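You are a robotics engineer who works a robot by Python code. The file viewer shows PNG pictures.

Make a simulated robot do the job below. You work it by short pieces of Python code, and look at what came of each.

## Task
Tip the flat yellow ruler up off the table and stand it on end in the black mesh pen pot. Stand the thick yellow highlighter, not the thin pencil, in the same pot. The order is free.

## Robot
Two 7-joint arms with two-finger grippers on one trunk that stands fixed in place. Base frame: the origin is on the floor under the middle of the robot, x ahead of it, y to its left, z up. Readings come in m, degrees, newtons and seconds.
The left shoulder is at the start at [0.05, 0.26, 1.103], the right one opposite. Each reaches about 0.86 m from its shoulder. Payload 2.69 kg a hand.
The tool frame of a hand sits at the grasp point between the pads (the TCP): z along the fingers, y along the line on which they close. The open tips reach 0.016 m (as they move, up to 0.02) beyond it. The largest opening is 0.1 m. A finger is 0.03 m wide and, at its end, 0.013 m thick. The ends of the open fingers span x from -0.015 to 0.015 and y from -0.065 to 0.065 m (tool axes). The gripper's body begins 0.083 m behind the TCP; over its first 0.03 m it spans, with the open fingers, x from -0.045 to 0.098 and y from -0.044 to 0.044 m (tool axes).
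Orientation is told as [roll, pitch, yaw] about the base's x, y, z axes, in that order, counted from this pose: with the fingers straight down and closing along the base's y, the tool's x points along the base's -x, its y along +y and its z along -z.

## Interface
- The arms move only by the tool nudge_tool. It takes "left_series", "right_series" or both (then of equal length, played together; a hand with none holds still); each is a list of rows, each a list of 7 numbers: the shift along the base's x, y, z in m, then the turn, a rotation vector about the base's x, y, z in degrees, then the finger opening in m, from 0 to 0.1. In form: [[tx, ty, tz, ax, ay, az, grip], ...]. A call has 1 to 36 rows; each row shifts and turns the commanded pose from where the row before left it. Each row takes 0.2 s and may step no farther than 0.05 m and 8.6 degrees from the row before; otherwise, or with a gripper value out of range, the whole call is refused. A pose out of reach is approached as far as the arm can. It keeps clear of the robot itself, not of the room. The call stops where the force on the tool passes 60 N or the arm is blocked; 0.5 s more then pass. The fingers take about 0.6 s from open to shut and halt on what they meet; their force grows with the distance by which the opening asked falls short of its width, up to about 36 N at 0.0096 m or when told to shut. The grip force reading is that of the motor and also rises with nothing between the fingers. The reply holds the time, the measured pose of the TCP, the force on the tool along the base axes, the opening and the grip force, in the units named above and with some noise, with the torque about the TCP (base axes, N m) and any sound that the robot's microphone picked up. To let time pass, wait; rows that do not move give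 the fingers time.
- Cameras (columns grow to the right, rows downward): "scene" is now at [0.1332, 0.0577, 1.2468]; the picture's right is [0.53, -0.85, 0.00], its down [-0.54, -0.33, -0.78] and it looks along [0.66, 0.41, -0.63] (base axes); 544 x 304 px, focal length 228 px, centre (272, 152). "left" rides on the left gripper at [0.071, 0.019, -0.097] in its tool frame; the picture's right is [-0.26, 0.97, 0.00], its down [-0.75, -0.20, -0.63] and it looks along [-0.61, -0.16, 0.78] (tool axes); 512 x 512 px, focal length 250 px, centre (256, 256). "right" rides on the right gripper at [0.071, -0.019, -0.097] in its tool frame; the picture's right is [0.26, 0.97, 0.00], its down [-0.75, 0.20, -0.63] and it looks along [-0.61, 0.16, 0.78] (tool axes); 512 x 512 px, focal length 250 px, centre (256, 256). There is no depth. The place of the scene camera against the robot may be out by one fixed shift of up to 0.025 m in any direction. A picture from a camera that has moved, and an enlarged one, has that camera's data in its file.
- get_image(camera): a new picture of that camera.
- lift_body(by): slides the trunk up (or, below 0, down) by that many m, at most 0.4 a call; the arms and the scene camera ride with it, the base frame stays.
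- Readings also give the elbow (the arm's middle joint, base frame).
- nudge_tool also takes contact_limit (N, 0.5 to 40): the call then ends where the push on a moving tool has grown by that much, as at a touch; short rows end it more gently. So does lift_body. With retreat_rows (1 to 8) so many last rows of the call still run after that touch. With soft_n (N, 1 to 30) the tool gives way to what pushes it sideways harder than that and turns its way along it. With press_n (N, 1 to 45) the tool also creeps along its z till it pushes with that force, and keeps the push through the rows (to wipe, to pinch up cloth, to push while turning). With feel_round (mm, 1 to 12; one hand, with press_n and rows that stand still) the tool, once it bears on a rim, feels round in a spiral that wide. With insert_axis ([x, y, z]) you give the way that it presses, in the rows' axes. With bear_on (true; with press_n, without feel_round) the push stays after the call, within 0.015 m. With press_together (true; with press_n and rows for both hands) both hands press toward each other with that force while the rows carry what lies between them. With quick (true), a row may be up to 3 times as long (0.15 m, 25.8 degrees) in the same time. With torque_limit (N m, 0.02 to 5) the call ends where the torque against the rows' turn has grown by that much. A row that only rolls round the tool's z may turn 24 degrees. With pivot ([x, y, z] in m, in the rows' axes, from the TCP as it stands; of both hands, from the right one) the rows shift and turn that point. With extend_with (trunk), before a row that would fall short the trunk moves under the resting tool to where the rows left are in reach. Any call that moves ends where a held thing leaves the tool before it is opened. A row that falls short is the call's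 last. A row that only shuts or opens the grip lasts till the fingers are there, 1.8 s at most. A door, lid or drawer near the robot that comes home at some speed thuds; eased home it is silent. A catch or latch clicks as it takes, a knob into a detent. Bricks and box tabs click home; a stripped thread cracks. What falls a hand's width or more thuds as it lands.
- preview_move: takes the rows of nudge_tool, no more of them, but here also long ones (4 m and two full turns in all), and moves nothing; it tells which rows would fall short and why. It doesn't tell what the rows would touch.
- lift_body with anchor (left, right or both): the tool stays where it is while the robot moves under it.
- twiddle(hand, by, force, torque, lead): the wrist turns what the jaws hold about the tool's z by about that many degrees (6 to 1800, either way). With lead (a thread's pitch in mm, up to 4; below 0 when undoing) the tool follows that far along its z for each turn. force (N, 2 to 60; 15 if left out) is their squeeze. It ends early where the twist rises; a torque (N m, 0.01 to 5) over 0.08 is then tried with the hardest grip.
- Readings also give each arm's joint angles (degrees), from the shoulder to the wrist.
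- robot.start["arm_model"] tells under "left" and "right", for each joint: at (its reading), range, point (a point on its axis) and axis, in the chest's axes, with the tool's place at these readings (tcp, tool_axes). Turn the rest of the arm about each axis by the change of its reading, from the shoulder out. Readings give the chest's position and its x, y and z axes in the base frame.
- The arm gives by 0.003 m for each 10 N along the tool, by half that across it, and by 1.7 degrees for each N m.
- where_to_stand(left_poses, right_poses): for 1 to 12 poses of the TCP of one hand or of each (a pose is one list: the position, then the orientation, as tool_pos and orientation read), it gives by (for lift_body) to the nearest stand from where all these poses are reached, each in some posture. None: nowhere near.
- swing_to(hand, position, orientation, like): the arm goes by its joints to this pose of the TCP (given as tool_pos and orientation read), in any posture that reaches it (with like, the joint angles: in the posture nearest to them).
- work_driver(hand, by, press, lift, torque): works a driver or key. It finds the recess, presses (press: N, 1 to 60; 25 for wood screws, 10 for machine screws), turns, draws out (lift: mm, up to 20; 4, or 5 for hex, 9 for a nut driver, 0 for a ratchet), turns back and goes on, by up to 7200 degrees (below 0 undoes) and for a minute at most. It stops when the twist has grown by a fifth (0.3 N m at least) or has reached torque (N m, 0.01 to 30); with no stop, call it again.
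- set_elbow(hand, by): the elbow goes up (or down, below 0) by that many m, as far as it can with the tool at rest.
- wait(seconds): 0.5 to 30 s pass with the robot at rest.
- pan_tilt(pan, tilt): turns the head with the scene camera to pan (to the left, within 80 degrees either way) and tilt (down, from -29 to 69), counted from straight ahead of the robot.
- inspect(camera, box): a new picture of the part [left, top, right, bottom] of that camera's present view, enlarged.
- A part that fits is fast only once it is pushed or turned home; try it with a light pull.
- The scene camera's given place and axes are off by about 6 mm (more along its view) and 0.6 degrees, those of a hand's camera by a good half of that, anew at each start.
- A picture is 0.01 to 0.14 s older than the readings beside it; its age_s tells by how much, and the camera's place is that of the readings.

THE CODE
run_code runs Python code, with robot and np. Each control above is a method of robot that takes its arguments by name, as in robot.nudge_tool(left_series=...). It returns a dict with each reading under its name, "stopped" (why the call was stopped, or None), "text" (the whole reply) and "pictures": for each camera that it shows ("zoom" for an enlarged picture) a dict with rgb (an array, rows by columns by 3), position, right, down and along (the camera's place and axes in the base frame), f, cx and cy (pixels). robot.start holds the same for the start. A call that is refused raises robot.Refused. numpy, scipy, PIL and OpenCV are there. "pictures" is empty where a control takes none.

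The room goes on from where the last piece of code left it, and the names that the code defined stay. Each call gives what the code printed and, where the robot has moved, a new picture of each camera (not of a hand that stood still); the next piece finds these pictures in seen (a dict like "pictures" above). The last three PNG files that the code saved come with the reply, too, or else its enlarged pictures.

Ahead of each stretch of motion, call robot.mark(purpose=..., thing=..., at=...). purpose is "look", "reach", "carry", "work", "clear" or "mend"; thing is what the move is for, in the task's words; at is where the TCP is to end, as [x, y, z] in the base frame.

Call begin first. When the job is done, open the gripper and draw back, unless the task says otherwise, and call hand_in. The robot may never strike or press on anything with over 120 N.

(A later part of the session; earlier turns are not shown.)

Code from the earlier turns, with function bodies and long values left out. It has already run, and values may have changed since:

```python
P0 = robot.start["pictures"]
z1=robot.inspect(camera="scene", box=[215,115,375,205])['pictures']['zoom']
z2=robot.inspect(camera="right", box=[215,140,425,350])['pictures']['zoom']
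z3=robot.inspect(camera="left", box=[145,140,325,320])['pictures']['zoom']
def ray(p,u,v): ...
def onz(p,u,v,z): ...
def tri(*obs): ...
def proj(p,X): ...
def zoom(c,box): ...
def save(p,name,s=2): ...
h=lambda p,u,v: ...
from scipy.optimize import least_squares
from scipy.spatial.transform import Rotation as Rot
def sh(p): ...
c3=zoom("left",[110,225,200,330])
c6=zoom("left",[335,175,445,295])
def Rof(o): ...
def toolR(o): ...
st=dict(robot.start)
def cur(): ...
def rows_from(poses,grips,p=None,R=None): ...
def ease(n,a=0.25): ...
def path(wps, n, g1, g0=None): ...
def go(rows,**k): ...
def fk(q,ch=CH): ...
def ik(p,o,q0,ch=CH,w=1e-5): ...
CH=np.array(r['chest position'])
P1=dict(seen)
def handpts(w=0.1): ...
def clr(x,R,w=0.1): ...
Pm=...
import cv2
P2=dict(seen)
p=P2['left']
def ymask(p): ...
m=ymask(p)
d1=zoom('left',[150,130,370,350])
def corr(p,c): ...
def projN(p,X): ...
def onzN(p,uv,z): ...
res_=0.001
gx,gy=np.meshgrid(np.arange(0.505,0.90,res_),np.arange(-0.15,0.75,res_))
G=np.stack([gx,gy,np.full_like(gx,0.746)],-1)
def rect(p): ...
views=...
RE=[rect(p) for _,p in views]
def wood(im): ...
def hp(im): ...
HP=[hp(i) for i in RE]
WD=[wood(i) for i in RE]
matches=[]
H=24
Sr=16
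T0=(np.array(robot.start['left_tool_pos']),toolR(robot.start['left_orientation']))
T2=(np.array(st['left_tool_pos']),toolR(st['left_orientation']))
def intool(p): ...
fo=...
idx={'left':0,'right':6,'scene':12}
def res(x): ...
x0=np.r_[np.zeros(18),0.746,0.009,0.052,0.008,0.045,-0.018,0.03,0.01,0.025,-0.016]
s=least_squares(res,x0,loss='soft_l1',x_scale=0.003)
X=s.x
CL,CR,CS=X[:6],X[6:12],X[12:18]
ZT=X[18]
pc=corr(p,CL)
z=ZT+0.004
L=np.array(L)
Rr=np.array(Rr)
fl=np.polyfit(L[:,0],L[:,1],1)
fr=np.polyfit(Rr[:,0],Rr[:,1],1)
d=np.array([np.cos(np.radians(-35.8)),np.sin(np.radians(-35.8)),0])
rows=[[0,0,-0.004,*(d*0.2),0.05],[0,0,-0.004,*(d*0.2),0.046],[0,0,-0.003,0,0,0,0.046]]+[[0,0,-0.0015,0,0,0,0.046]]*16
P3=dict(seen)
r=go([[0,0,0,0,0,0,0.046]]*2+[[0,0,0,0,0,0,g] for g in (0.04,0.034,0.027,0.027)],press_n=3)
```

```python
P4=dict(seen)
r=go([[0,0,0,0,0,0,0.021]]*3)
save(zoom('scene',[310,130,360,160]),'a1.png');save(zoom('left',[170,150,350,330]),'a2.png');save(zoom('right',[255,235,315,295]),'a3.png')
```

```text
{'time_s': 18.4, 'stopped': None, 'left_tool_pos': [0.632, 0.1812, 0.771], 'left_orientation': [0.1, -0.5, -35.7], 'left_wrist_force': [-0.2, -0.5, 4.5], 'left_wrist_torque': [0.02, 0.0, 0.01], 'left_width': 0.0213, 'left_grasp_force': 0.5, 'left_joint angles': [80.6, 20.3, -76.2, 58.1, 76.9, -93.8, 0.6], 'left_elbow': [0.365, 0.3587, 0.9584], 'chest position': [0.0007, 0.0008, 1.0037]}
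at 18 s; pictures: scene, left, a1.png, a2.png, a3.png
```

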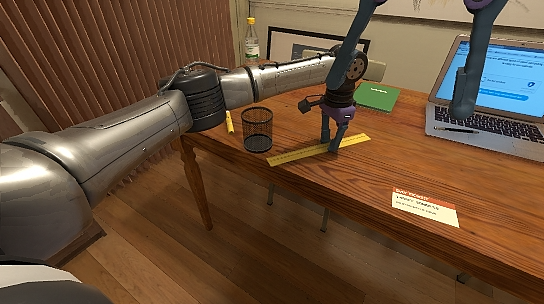

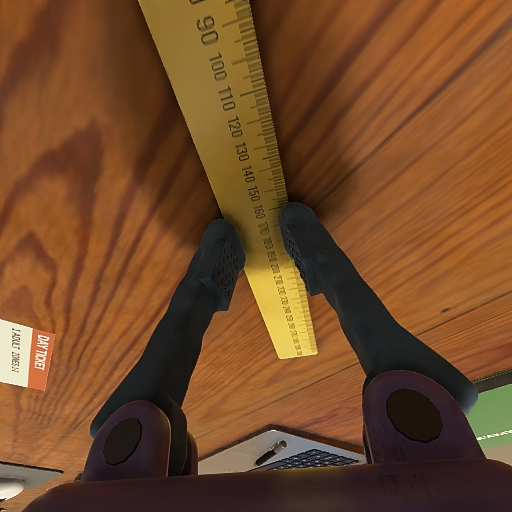

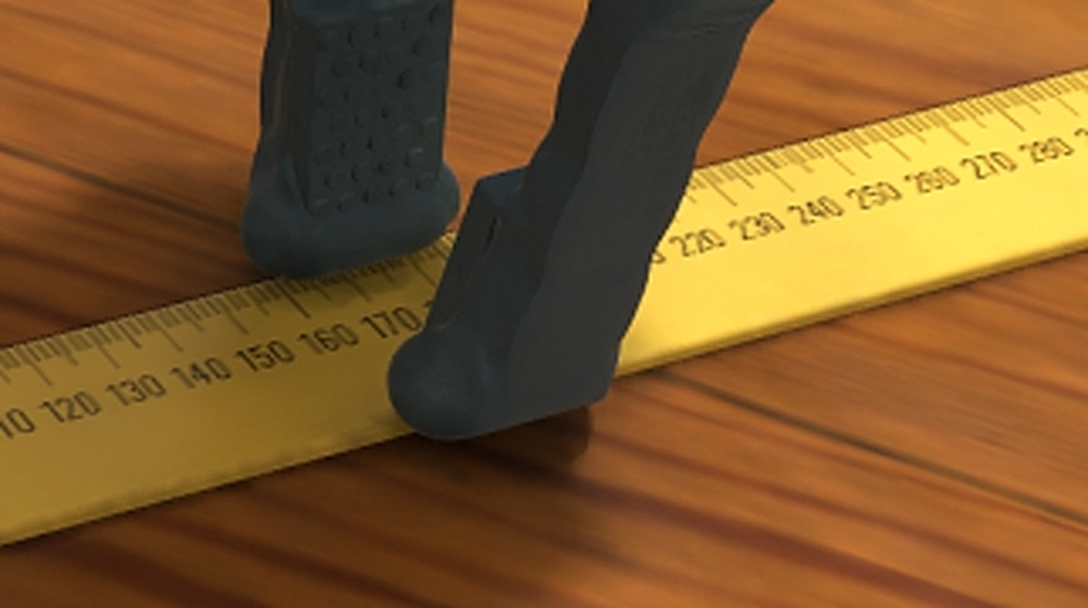

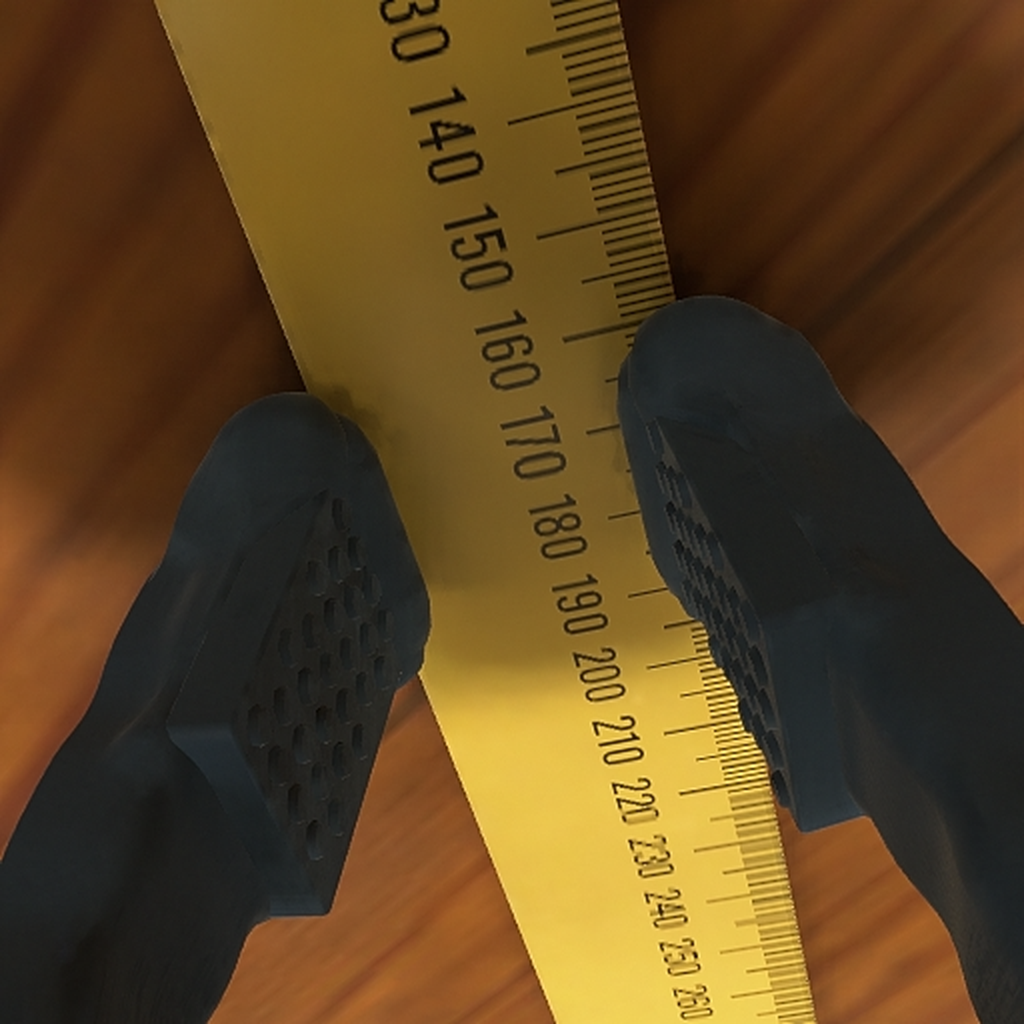

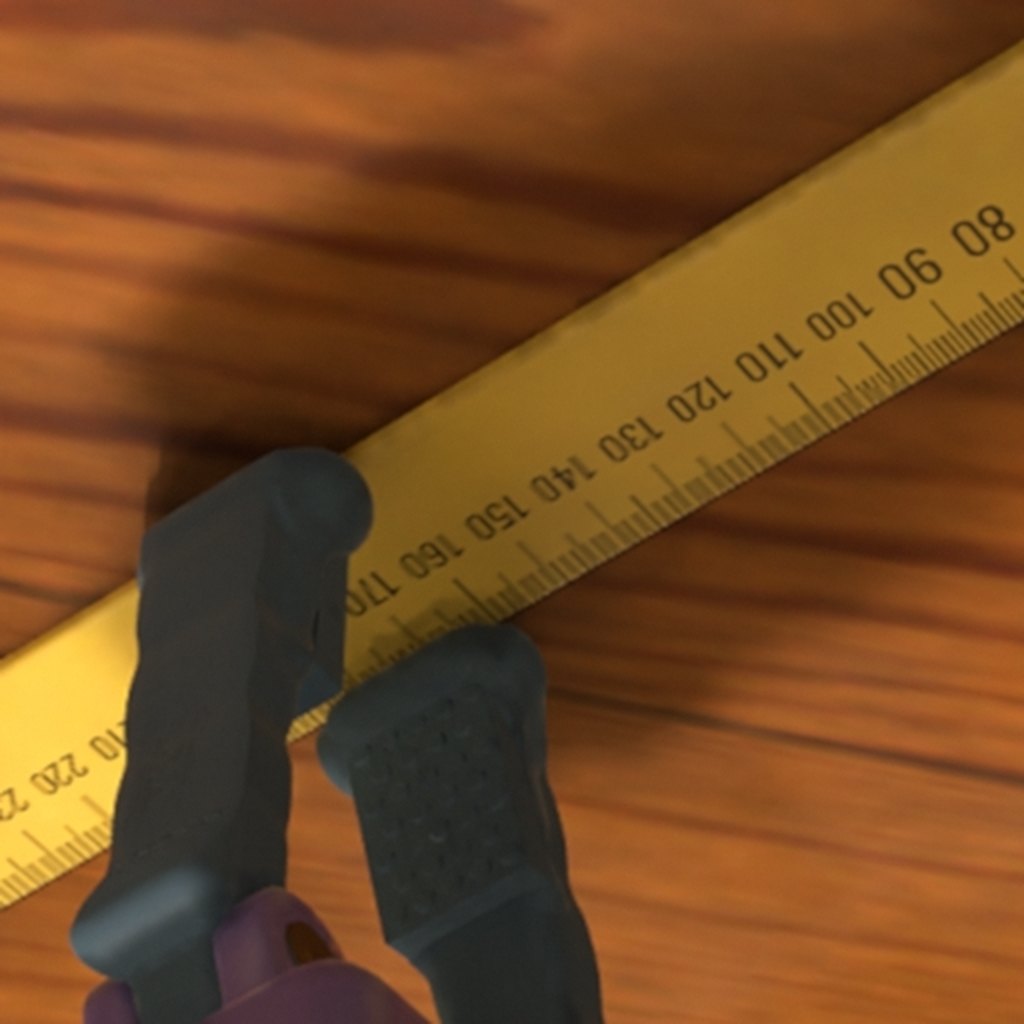

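```python
robot.mark(purpose="mend",thing="flat yellow ruler",at=[0.632,0.181,0.767])
r=go([[0,0,0.0005,0,0,0,0.044],[0,0,0,0,0,0,0.044],[0,0,-0.002,0,0,0,0.044],[0,0,-0.002,0,0,0,0.044],[0,0,0,0,0,0,0.044],[0,0,0,0,0,0,0.044]]);print(r['text'][:400])
save(zoom('scene',[310,130,360,160]),'a1.png');save(zoom('left',[170,150,350,330]),'a2.png')
```

```text
{'time_s': 20.2, 'stopped': None, 'left_tool_pos': [0.6333, 0.1805, 0.7718], 'left_orientation': [0.5, -0.5, -35.7], 'left_wrist_force': [0.2, -1.3, 12.9], 'left_wrist_torque': [0.28, -0.18, 0.03], 'left_width': 0.0441, 'left_grasp_force': 0.1, 'left_joint angles': [80.6, 20.1, -76.2, 58.1, 76.5, -93.7, 0.8], 'left_elbow': [0.3623, 0.354, 0.9579], 'chest position': [-0.0009, -0.0003, 1.0034]}
time_s: 20.2
left_tool_pos: [0.6333, 0.1805, 0.7718]
left_orientation: [0.5, -0.5, -35.7]
left_wrist_force: [0.2, -1.3, 12.9]
left_mean force: [-1.07, 0.16, 12.39]
left_wrist_torque: [0.28, -0.18, 0.03]
left_width: 0.0441
left_grasp_force: 0.1
left_joint angles: [80.6, 20.1, -76.2, 58.1, 76.5, -93.7, 0.8]
left_elbow: [0.3623, 0.354, 0.9579]
right_tool_pos: [0.369, 0.0628, 1.0502]
right_orientation
at 20 s; pictures: scene, left, a1.png, a2.png
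```

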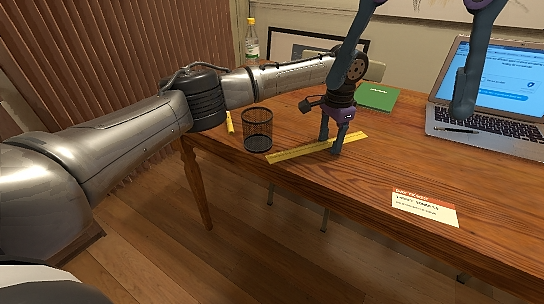

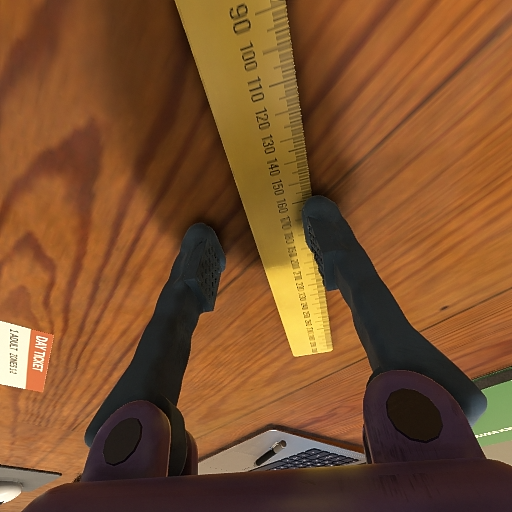

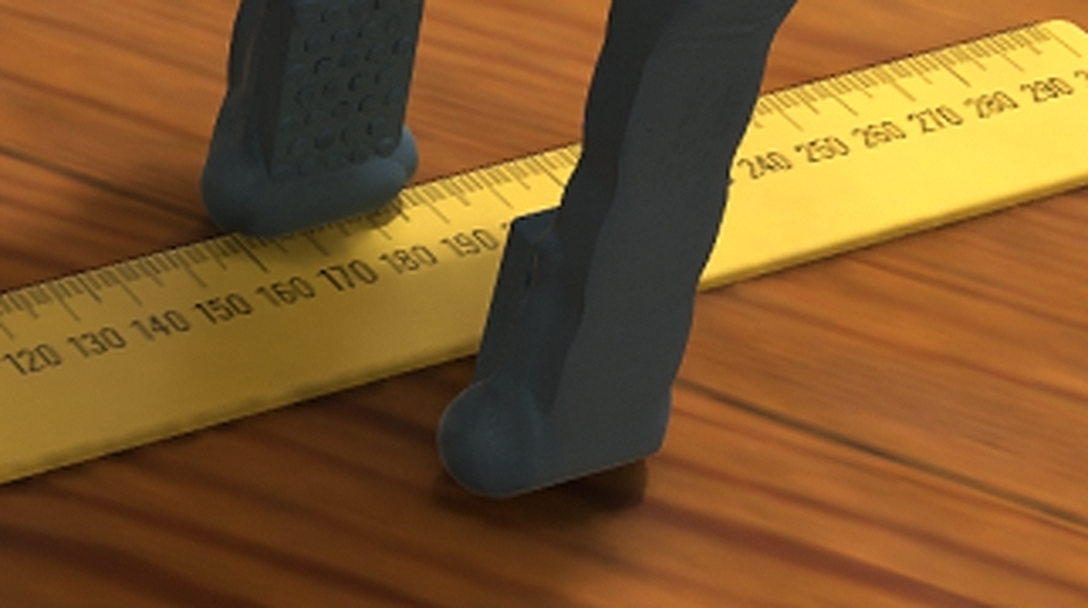

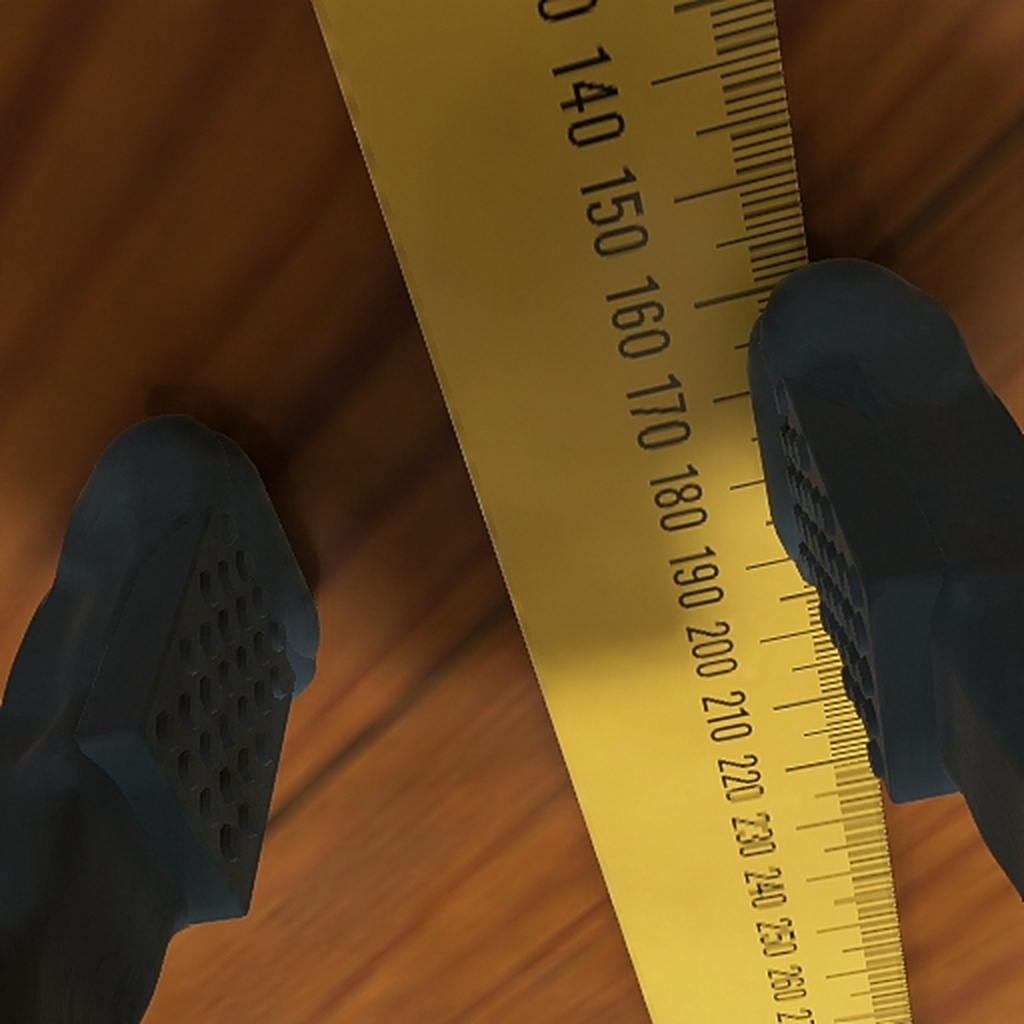

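```python
P5=dict(seen)
def ruler_line(p,z=0.7565,vs=list(range(10,190,10))+list(range(318,348,5))):
    m=ymask(p);pc=corr(p,CL);L=[];Rr=[]
    for v in vs:
        u=np.where(m[v,120:350])[0]+120
        L.append(onz(pc,u.min(),v+.5,z));Rr.append(onz(pc,u.max()+1,v+.5,z))
    L=np.array(L);Rr=np.array(Rr);fl=np.polyfit(L[:,0],L[:,1],1);fr=np.polyfit(Rr[:,0],Rr[:,1],1)
    print(np.degrees(np.arctan([fl[0],fr[0]])),(np.polyval(fl,.633)+np.polyval(fr,.633))/2,(np.polyval(fr,.633)-np.polyval(fl,.633))*.816)
for P in (P3,P4,P5): ruler_line(P['left'])
```

```text
[-35.92493244 -35.79351438] 0.17907139175356326 0.03359335534603629
[-36.18154601 -36.18163211] 0.18201158708160428 0.03382877943101747
[-35.54711293 -35.43170032] 0.1971898189526357 0.03309285793093945
at 20 s; pictures: none, as the robot has not moved
```

```python
robot.mark(purpose="mend",thing="flat yellow ruler",at=[0.640,0.192,0.767])
n=np.array([0.581,0.814,0])
S=lambda a,z,g:[float(n[0]*a),float(n[1]*a),z,0,0,0,g]
r=go([S(0,0.007,0.044),S(0.004,0.003,0.044),S(0.007,0,0.048),S(0.002,-0.003,0.048),S(0,-0.004,0.048),S(0,-0.003,0.048),S(0,-0.0015,0.048),S(0,0,0.048),S(0,0,0.048)]);print(r['text'][:300])
save(zoom('scene',[310,130,360,160]),'a1.png');save(zoom('left',[170,150,350,330]),'a2.png')
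```

```text
{'time_s': 22.1, 'stopped': None, 'left_tool_pos': [0.6415, 0.1917, 0.7702], 'left_orientation': [0.0, -0.3, -35.6], 'left_wrist_force': [-1.2, 0.4, 10.3], 'left_wrist_torque': [0.08, 0.07, 0.01], 'left_width': 0.0477, 'left_grasp_force': 0.0, 'left_joint angles': [80.6, 19.8, -75.7, 54.9, 76.5, -93.7, -2.2], 'left_elbow': [0.3627, 0.3534, 0.9558], 'chest position': [-0.0009, -0.0001, 1.0034]}
time_s: 22.1
left_tool_pos: [0.6415, 0.1917, 0.7702]
left_orientation: [0.0, -0.3, -35.6]
left_wrist_force: [-1.2, 0.4, 10.3]
left_mean force: [-1.18, 1.45, 10.52]
left_wrist_torque: [0.08, 0.07, 0.01]
left_width: 0.0477
left_grasp_force: 0.0
left_joint angles: [80.6, 19.8, -75.7, 54.9, 76.5, -93.7,
at 22 s; pictures: scene, left, a1.png, a2.png
```

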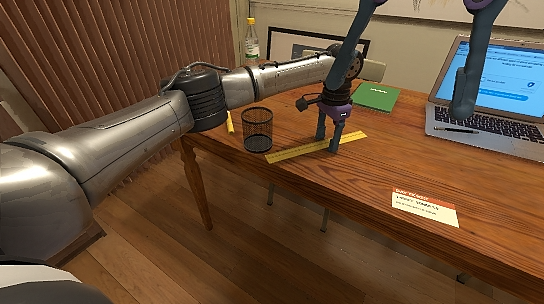

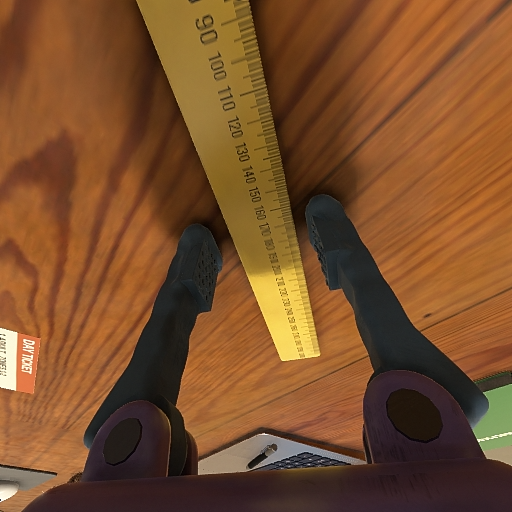

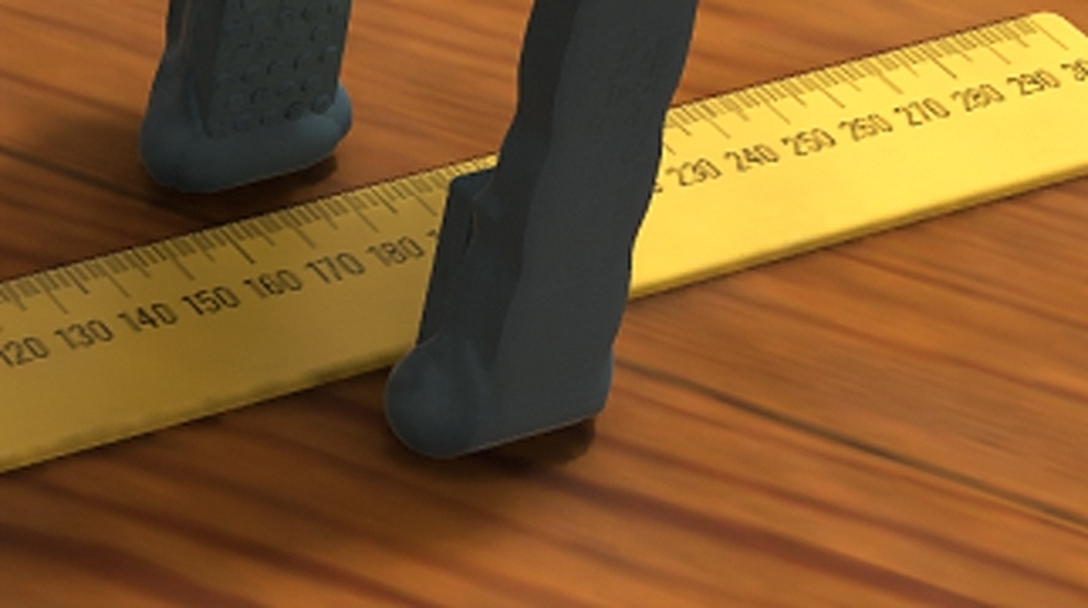

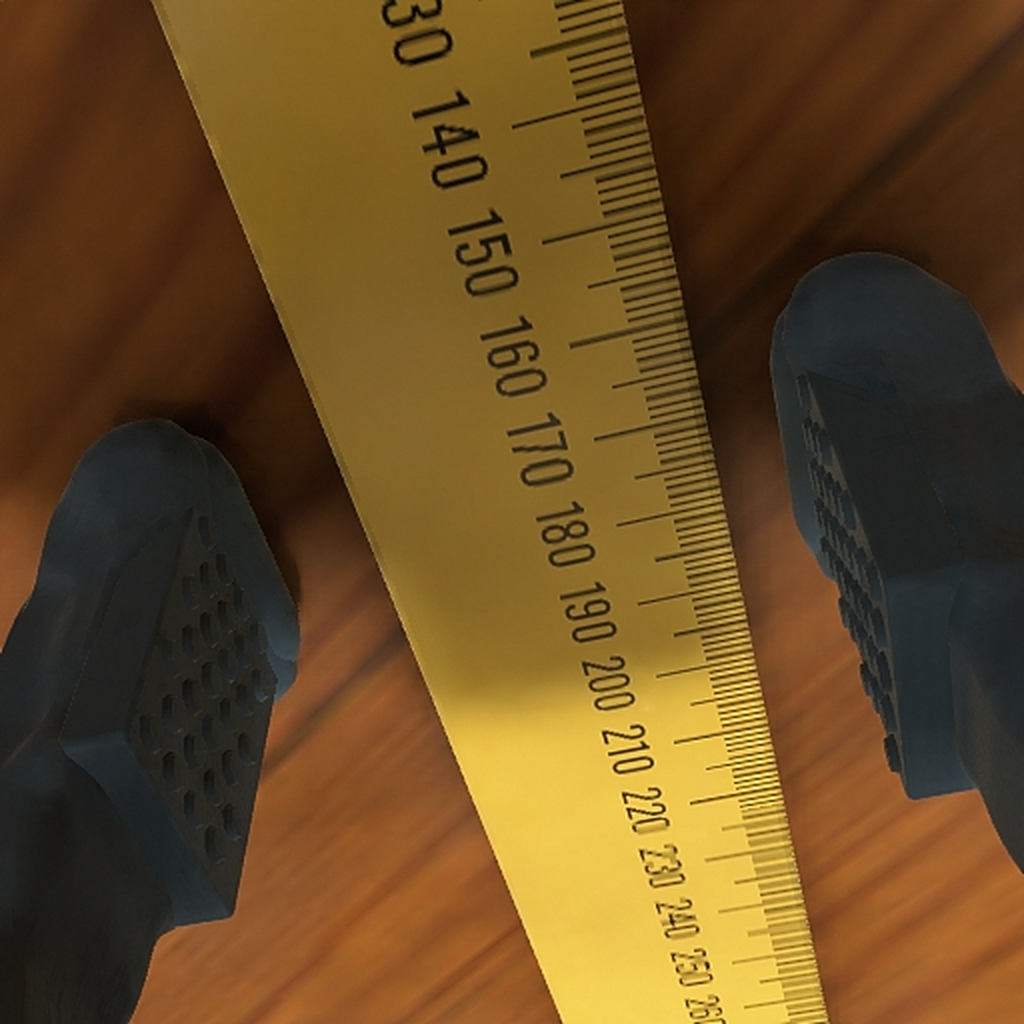

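```python
P6=dict(seen)
robot.mark(purpose="reach",thing="flat yellow ruler",at=[0.641,0.192,0.770])
r=go([[0,0,0,0,0,0,g] for g in (0.04,0.034,0.029,0.024,0.024,0.024)]);print(r['text'][:300])
save(zoom('scene',[310,130,360,160]),'a1.png');save(zoom('left',[170,150,350,330]),'a2.png')
```

```text
{'time_s': 24.5, 'stopped': None, 'left_tool_pos': [0.6401, 0.1923, 0.7711], 'left_orientation': [0.1, -0.6, -35.5], 'left_wrist_force': [-2.0, -0.5, 13.6], 'left_wrist_torque': [-0.03, 0.07, 0.02], 'left_width': 0.0243, 'left_grasp_force': 2.5, 'left_joint angles': [80.6, 20.0, -75.6, 55.4, 76.5, -93.6, -1.8], 'left_elbow': [0.3637, 0.3556, 0.9583], 'chest position': [-0.001, -0.0002, 1.0034]}
time_s: 24.5
left_tool_pos: [0.6401, 0.1923, 0.7711]
left_orientation: [0.1, -0.6, -35.5]
left_wrist_force: [-2.0, -0.5, 13.6]
left_mean force: [-1.58, -0.65, 11.08]
left_wrist_torque: [-0.03, 0.07, 0.02]
left_width: 0.0243
left_grasp_force: 2.5
left_joint angles: [80.6, 20.0, -75.6, 55.4, 76.5, -93
at 25 s; pictures: scene, left, a1.png, a2.png
```

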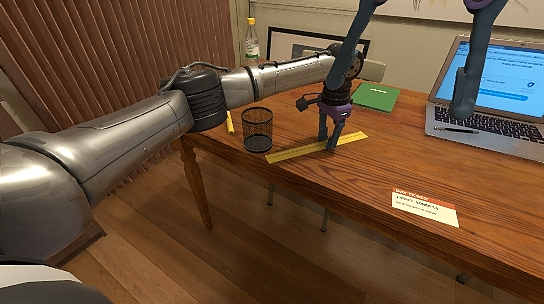

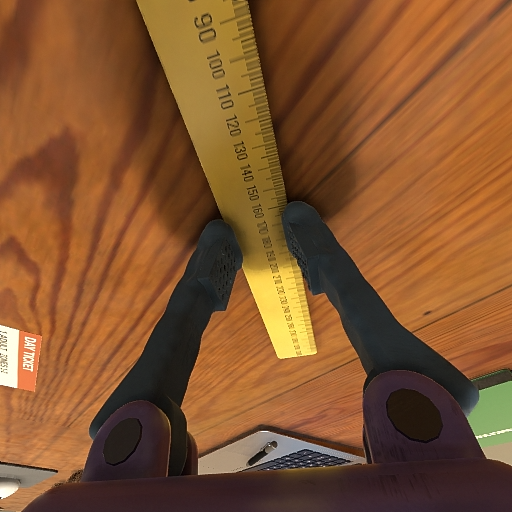

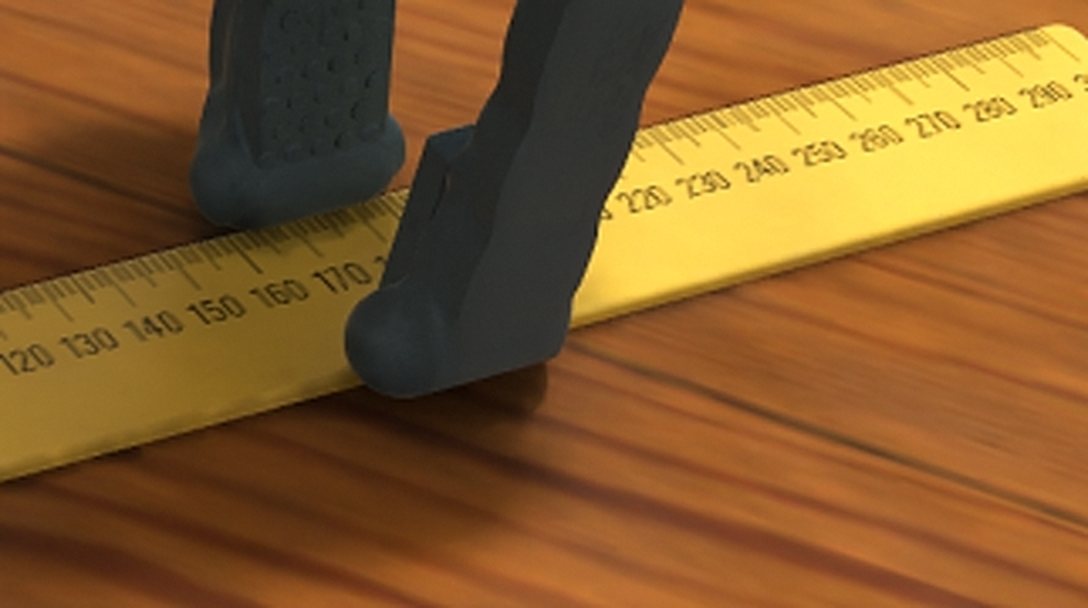

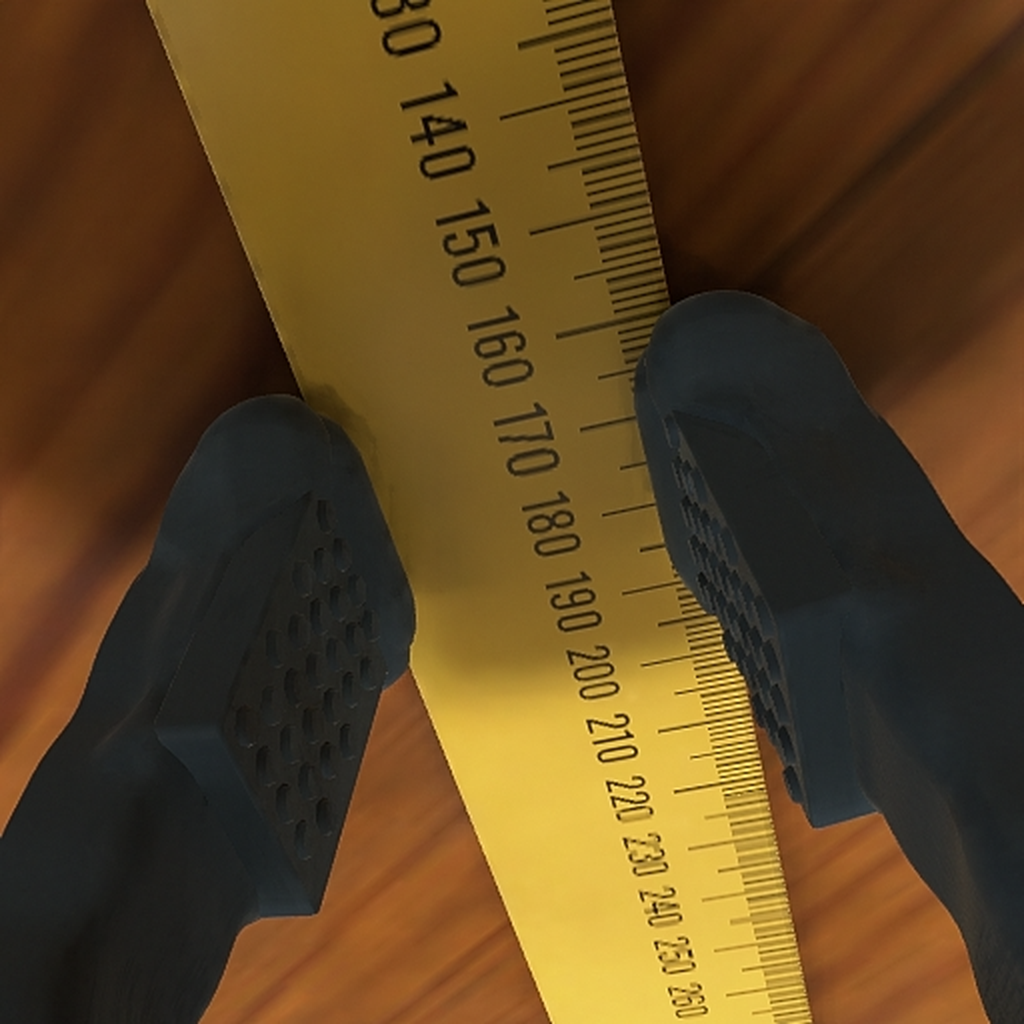

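```python
P7=dict(seen)
ZT=0.751
def pose_from_bottom(B,phi,yaw,alpha,Lg=0.283):
    f=np.array([np.cos(np.radians(yaw)),np.sin(np.radians(yaw)),0])
    return list(np.array(B)-f*Lg*np.cos(np.radians(phi))+[0,0,Lg*np.sin(np.radians(phi))]),[0,-alpha+phi,yaw]
for alpha,Y in ((65,90),(80,90),(80,70),(70,60)):
    f=np.array([np.cos(np.radians(Y)),np.sin(np.radians(Y))]);c=np.array([0.545,0.349])
    seq=[([0.605,0.192,0.771],[0,0,0]),([0.54,0.192,0.81],[0,-25,0]),([0.458,0.192,0.79],[0,-alpha,0]),([0.458,0.192,0.753],[0,-alpha,0]),
     pose_from_bottom([0.74,0.192,0.755],20,0,alpha),pose_from_bottom([0.74,0.192,0.76],45,0,alpha),pose_from_bottom([0.66,0.31,0.85],58,Y/2,alpha),
     pose_from_bottom([*(c-0.012*f),0.865],66,Y,alpha),pose_from_bottom([*(c+0.026*f),0.76],64,Y,alpha),pose_from_bottom([*(c+0.034*f),0.755],55,Y,alpha)]
    print(alpha,Y,robot.preview_move(left_series=rows_from([(a,Rof(b)) for a,b in seq],[0.03]*len(seq)))['text'])
    q=np.array(st['left_joint angles'])
    for a,b in seq:
        q,e=ik(np.array(a),b,q,CH);print('  ',np.round(a,3),b,np.round(q),round(e,4))
```

```text
65 90 every row is in reach
   [0.605 0.192 0.771] [0, 0, 0] [ 78.  25. -73.  68.  75. -97.  40.] 0.0
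   [0.54  0.192 0.81 ] [0, -25, 0] [ 73.  42. -70. 109.  58. -90.  62.] 0.0
   [0.458 0.192 0.79 ] [0, -65, 0] [ 54.  52. -83. 139.  -6. -86.  86.] 0.0
   [0.458 0.192 0.753] [0, -65, 0] [ 50.  52. -86. 135. -12. -83.  89.] 0.0
   [0.474 0.192 0.852] [0, -45, 0] [ 68.  49. -68. 134.  39. -94.  75.] 0.0
   [0.54  0.192 0.96 ] [0, -20, 0] [  85.   34.  -56.   99.   71. -111.   56.] 0.0
   [0.554 0.204 1.09 ] [0, -7, 45.0] [ 119.   24.  -87.   64.  102. -114.   87.] 0.0
   [0.545 0.222 1.124] [0, 1, 90] [ 127.   24.  -98.   55.  116. -114.  125.] 0.0
   [0.545 0.251 1.014] [0, -1, 90] [ 120.   35. -101.   75.  112. -103.  130.] 0.0
   [0.545 0.221 0.987] [0, -10, 90] [ 119.   29. -105.   77.  108. -103.  135.] 0.0
80 90 every row is in reach
   [0.605 0.192 0.771] [0, 0, 0] [ 78.  25. -73.  68.  75. -97.  40.] 0.0
   [0.54  0.192 0.81 ] [0, -25, 0] [ 73.  42. -70. 109.  58. -90.  62.] 0.0
   [0.458 0.192 0.79 ] [0, -80, 0] [ 51.  52. -92. 136. -30. -85.  94.] 0.0
   [0.458 0.192 0.753] [0, -80, 0] [ 48.  51. -94. 131. -36. -83.  98.] 0.0
   [0.474 0.192 0.852] [0, -60, 0] [ 66.  52. -77. 140.  16. -90.  82.] 0.0
   [0.54  0.192 0.96 ] [0, -35, 0] [  83.   39.  -59.  111.   61. -102.   60.] 0.0
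   [0.554 0.204 1.09 ] [0, -22, 45.0] [ 119.   25.  -86.   75.   89. -114.   91.] 0.0
   [0.545 0.222 1.124] [0, -14, 90] [ 134.   16. -115.   54.  117. -114.  121.] 0.0
   [0.545 0.251 1.014] [0, -16, 90] [ 129.   26. -118.   74.  113. -102.  129.] 0.0
   [0.545 0.221 0.987] [0, -25, 90] [ 127.   19. -121.   75.  110. -103.  134.] 0.0
80 70 every row is in reach
   [0.605 0.192 0.771] [0, 0, 0] [ 78.  25. -73.  68.  75. -97.  40.] 0.0
   [0.54  0.192 0.81 ] [0, -25, 0] [ 73.  42. -70. 109.  58. -90.  62.] 0.0
   [0.458 0.192 0.79 ] [0, -80, 0] [ 51.  52. -92. 136. -30. -85.  94.] 0.0
   [0.458 0.192 0.753] [0, -80, 0] [ 48.  51. -94. 131. -36. -83.  98.] 0.0
   [0.474 0.192 0.852] [0, -60, 0] [ 66.  52. -77. 140.  16. -90.  82.] 0.0
   [0.54  0.192 0.96 ] [0, -35, 0] [  83.   39.  -59.  111.   61. -102.   60.] 0.0
   [0.537 0.224 1.09 ] [0, -22, 35.0] [ 117.   31.  -81.   83.   88. -114.   83.] 0.0
   [0.502 0.23  1.124] [0, -14, 70] [ 134.   27. -104.   73.  112. -114.  112.] 0.0
   [0.511 0.257 1.014] [0, -16, 70] [ 128.   35. -108.   89.  106. -103.  118.] 0.0
   [0.501 0.228 0.987] [0, -25, 70] [ 127.   30. -111.   95.  101. -103.  126.] 0.0
70 60 every row is in reach
   [0.605 0.192 0.771] [0, 0, 0] [ 78.  25. -73.  68.  75. -97.  40.] 0.0
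   [0.54  0.192 0.81 ] [0, -25, 0] [ 73.  42. -70. 109.  58. -90.  62.] 0.0
   [0.458 0.192 0.79 ] [0, -70, 0] [ 52.  52. -86. 138. -14. -85.  89.] 0.0
   [0.458 0.192 0.753] [0, -70, 0] [ 49.  52. -89. 134. -20. -83.  92.] 0.0
   [0.474 0.192 0.852] [0, -50, 0] [ 67.  50. -70. 137.  32. -92.  77.] 0.0
   [0.54  0.192 0.96 ] [0, -25, 0] [  84.   36.  -57.  103.   68. -108.   57.] 0.0
   [0.53  0.235 1.09 ] [0, -12, 30.0] [ 118.   33.  -83.   78.   97. -114.   76.] 0.0
   [0.481 0.239 1.124] [0, -4, 60] [ 132.   34.  -98.   76.  117. -114.  105.] 0.0
   [0.496 0.264 1.014] [0, -6, 60] [ 125.   42. -103.   90.  110. -103.  107.] 0.0
   [0.481 0.238 0.987] [0, -15, 60] [ 125.   39. -105.  100.  104. -101.  116.] 0.0
at 25 s; pictures: scene
```

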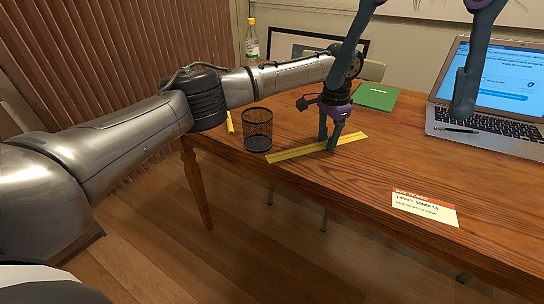

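```python
robot.mark(purpose="work",thing="flat yellow ruler",at=[0.600,0.20,0.772])
N=10;s=np.diff(np.r_[0,ease(N)])
rows=[[0,0,0.001,0,0,0,0.018],[0,0,0.001,0,0,0,0.018]]+[[float(-0.040*k),float(0.008*k),0,0,0,float(35.5*k),0.018] for k in s]
r=go(rows)
save(zoom('scene',[230,95,390,185]),'a1.png')
```

```text
{'time_s': 27.3, 'stopped': None, 'left_tool_pos': [0.6, 0.1992, 0.7696], 'left_orientation': [0.1, -0.8, -0.2], 'left_wrist_force': [2.2, -0.4, 8.9], 'left_wrist_torque': [0.01, 0.0, -0.08], 'left_width': 0.0151, 'left_grasp_force': 0.0, 'left_joint angles': [77.9, 27.3, -73.8, 70.6, 75.8, -95.8, 40.7], 'left_elbow': [0.3471, 0.3927, 0.9456], 'chest position': [-0.0005, -0.0001, 1.003]}
at 27 s; pictures: scene, left, a1.png
```

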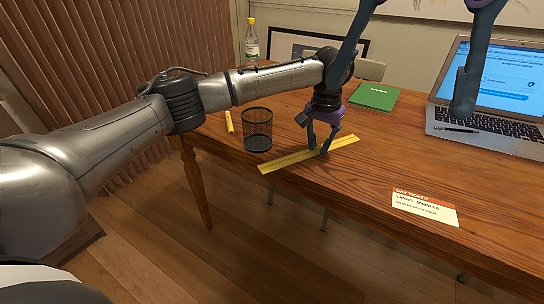

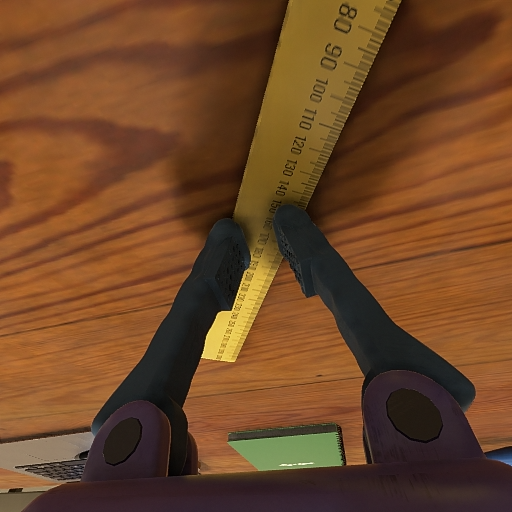

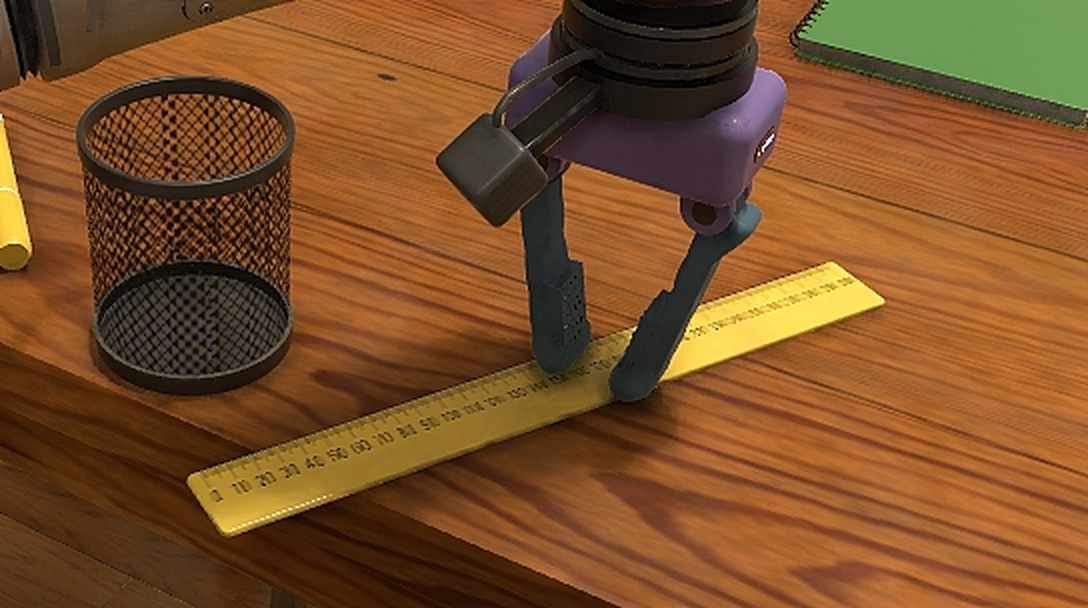

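```python
P8=dict(seen)
pc=corr(P8['left'],CL);z=0.7565
A=onz(pc,335,56,z);B=onz(pc,218,357,z);print(A,B,np.degrees(np.arctan2(*(B-A)[[1,0]])),np.linalg.norm(B-A))
pc=corr(P7['left'],CL);A0=onz(pc,205,29,z);B0=onz(pc,298,353,z);print(A0,B0)
k=(172-90)/210;print(A+k*(B-A),A0+k*(B0-A0))
alpha=65;Y=90;f=np.array([0,1.]);c=np.array([0.545,0.349])
seq=[([0.55,0.2,0.771],[0,0,0]),([0.51,0.23,0.80],[0,-25,-12]),([0.45,0.26,0.79],[0,-alpha,-28]),([0.45,0.26,0.753],[0,-alpha,-28]),
     pose_from_bottom([0.70,0.127,0.755],20,-28,alpha),pose_from_bottom([0.70,0.127,0.76],45,-28,alpha),pose_from_bottom([0.66,0.31,0.85],58,30,alpha),
     pose_from_bottom([*(c-0.012*f),0.865],66,Y,alpha),pose_from_bottom([*(c+0.026*f),0.76],64,Y,alpha),pose_from_bottom([*(c+0.034*f),0.755],55,Y,alpha)]
print(robot.preview_move(left_series=rows_from([(a,Rof(b)) for a,b in seq],[0.03]*len(seq)))['text'])
```

```text
[0.54017944 0.24281099 0.7565    ] [0.71903561 0.13238493 0.7565    ] -31.691243191357554 0.2101985788383002
[0.57577225 0.23901562 0.7565    ] [0.74451323 0.11589611 0.7565    ]
[0.61001851 0.19969224 0.7565    ] [0.64166158 0.19094038 0.7565    ]
every row is in reach
at 27 s; pictures: scene
```

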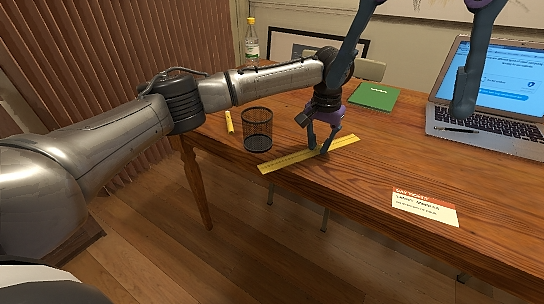

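```python
robot.mark(purpose="work",thing="flat yellow ruler",at=[0.545,0.209,0.770])
N=6;s=np.diff(np.r_[0,ease(N)])
r=go([[float(-0.055*k),float(0.010*k),0,0,0,0,0.018] for k in s])
e1=zoom('scene',[200,95,360,185]);save(e1,'a1.png')
e2=zoom('right',[225,150,385,310]);save(e2,'a2.png')
```

```text
{'time_s': 28.8, 'stopped': None, 'left_tool_pos': [0.5471, 0.2101, 0.7714], 'left_orientation': [0.1, -0.8, -0.1], 'left_wrist_force': [3.0, -0.6, 10.8], 'left_wrist_torque': [-0.01, -0.05, -0.03], 'left_width': 0.0151, 'left_grasp_force': 0.0, 'left_joint angles': [74.8, 35.5, -72.4, 87.2, 76.6, -97.4, 48.7], 'left_elbow': [0.3217, 0.4362, 0.9369], 'chest position': [-0.0005, -0.0002, 1.003]}
at 29 s; pictures: scene, left, a1.png, a2.png
```

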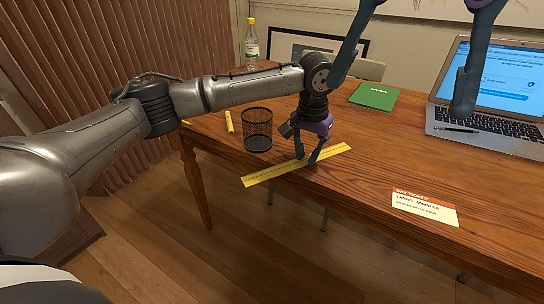

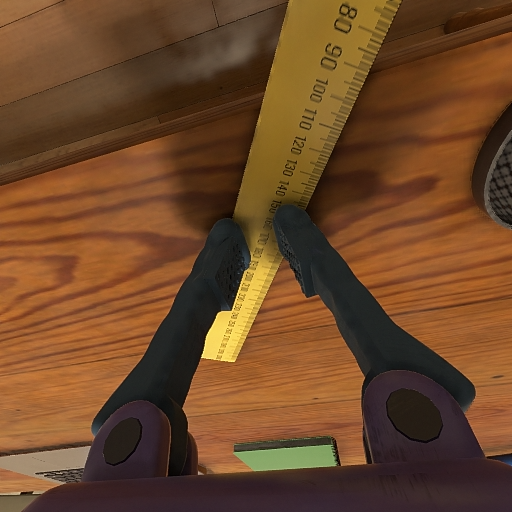

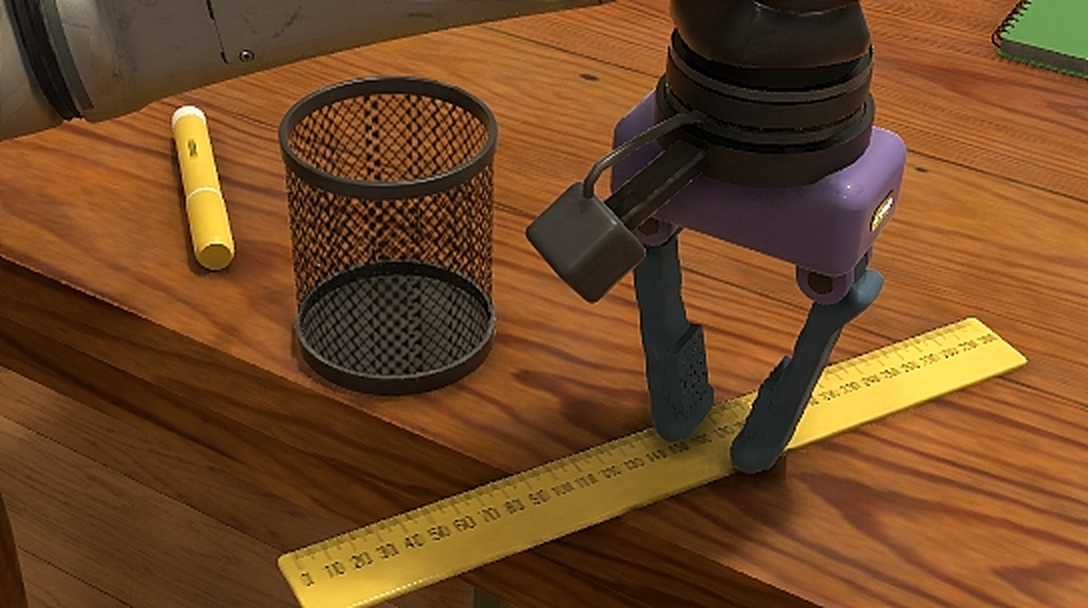

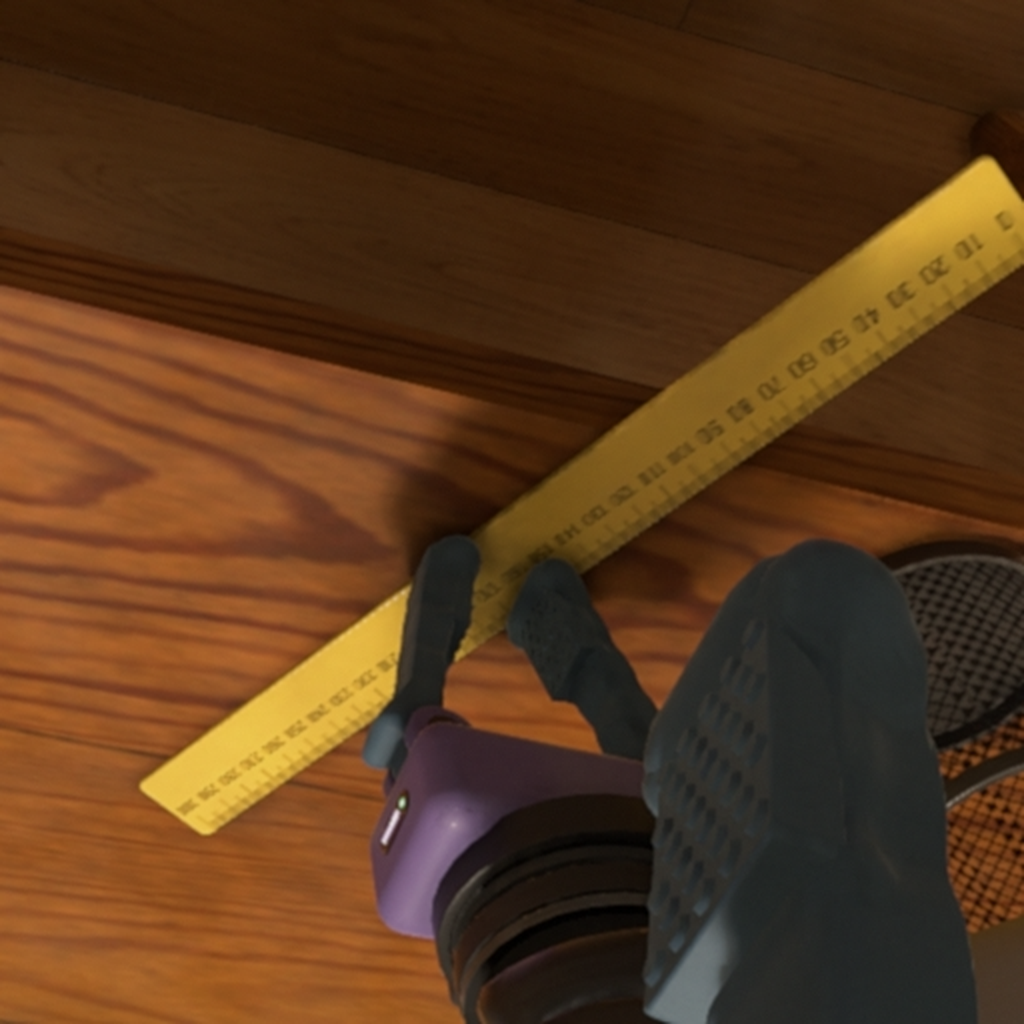

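```python
P9=dict(seen);p=P9['left']
m=ymask(p);pc=corr(p,CL);L=[];Rr=[];z=0.7565
for v in list(range(10,200,10))+list(range(320,356,5)):
    u=np.where(m[v,150:420])[0]+150
    L.append(onz(pc,u.min(),v+.5,z));Rr.append(onz(pc,u.max()+1,v+.5,z))
L=np.array(L);Rr=np.array(Rr);fl=np.polyfit(L[:,0],L[:,1],1);fr=np.polyfit(Rr[:,0],Rr[:,1],1);fm=(fl+fr)/2
yaw=np.degrees(np.arctan(fm[0]));d=np.array([np.cos(np.radians(yaw)),np.sin(np.radians(yaw)),0])
A=onz(pc,335,56,z);o=np.array([0.5,np.polyval(fm,0.5),z]);G50=o+d*((A-o)@d-0.04);print(np.degrees(np.arctan([fl[0],fr[0]])),G50)
for alpha in (50,55,60):
    Y=90;f=np.array([0,1.]);c=np.array([0.545,0.349]);Lg=0.255;FE=G50+d*Lg
    seq=[([0.54,0.215,0.80],[0,-3,-3]),([0.485,0.252,0.815],[0,-32,-22]),([*G50[:2],0.785],[0,-alpha,yaw]),([*G50[:2],0.753],[0,-alpha,yaw]),
     pose_from_bottom(FE,20,yaw,alpha,Lg),pose_from_bottom(FE,45,yaw,alpha,Lg),pose_from_bottom([0.65,0.29,0.87],58,30,alpha,Lg),
     pose_from_bottom([*(c-0.012*f),0.865],66,Y,alpha,Lg),pose_from_bottom([*(c+0.026*f),0.76],64,Y,alpha,Lg),pose_from_bottom([*(c+0.034*f),0.755],55,Y,alpha,Lg)]
    print(alpha,robot.preview_move(left_series=rows_from([(a,Rof(b)) for a,b in seq],[0.03]*len(seq)))['text'])
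```

```text
[-29.70268478 -30.88468951] [0.4493941 0.2699461 0.7565   ]
50 every row is in reach
55 every row is in reach
60 every row is in reach
at 29 s; pictures: scene
```

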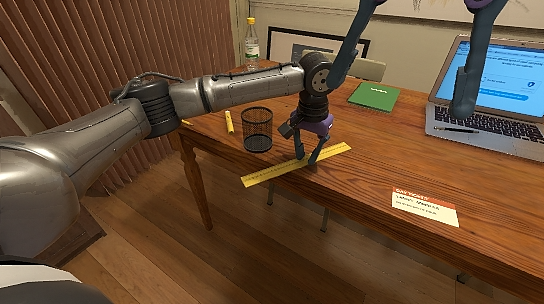

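```python
robot.mark(purpose="reach",thing="flat yellow ruler",at=[0.450,0.271,0.753])
st['left_tool_pos']=[0.545,0.2098,0.7682+0.012];st['left_orientation']=[0,-0.3,-0.1]
rows=[[0,0,0.012,0,0,0,0.018]]+path([([0.535,0.217,0.80],[0,-5,-4]),([0.48,0.253,0.812],[0,-35,-23]),([0.450,0.271,0.785],[0,-55,-31.3])],12,0.062,0.018)
t=robot.preview_move(left_series=rows)['text'];print(t)
if 'every row' in t: r=go(rows)
e1=zoom('scene',[200,120,360,210]);save(e1,'a1.png')
e2=zoom('right',[245,130,405,290]);save(e2,'a2.png')
```

```text
every row is in reach
{'time_s': 31.8, 'stopped': None, 'left_tool_pos': [0.4494, 0.2719, 0.7824], 'left_orientation': [0.2, -54.6, -31.7], 'left_wrist_force': [0.1, -0.5, 0.7], 'left_wrist_torque': [-0.05, 0.05, 0.01], 'left_width': 0.0616, 'left_grasp_force': 0.1, 'left_joint angles': [49.9, 84.2, -70.9, 133.4, 39.3, -28.7, 41.1], 'left_elbow': [0.0948, 0.5867, 0.9748], 'chest position': [0.0003, 0.0002, 1.0027]}
at 32 s; pictures: scene, left, a1.png, a2.png
```

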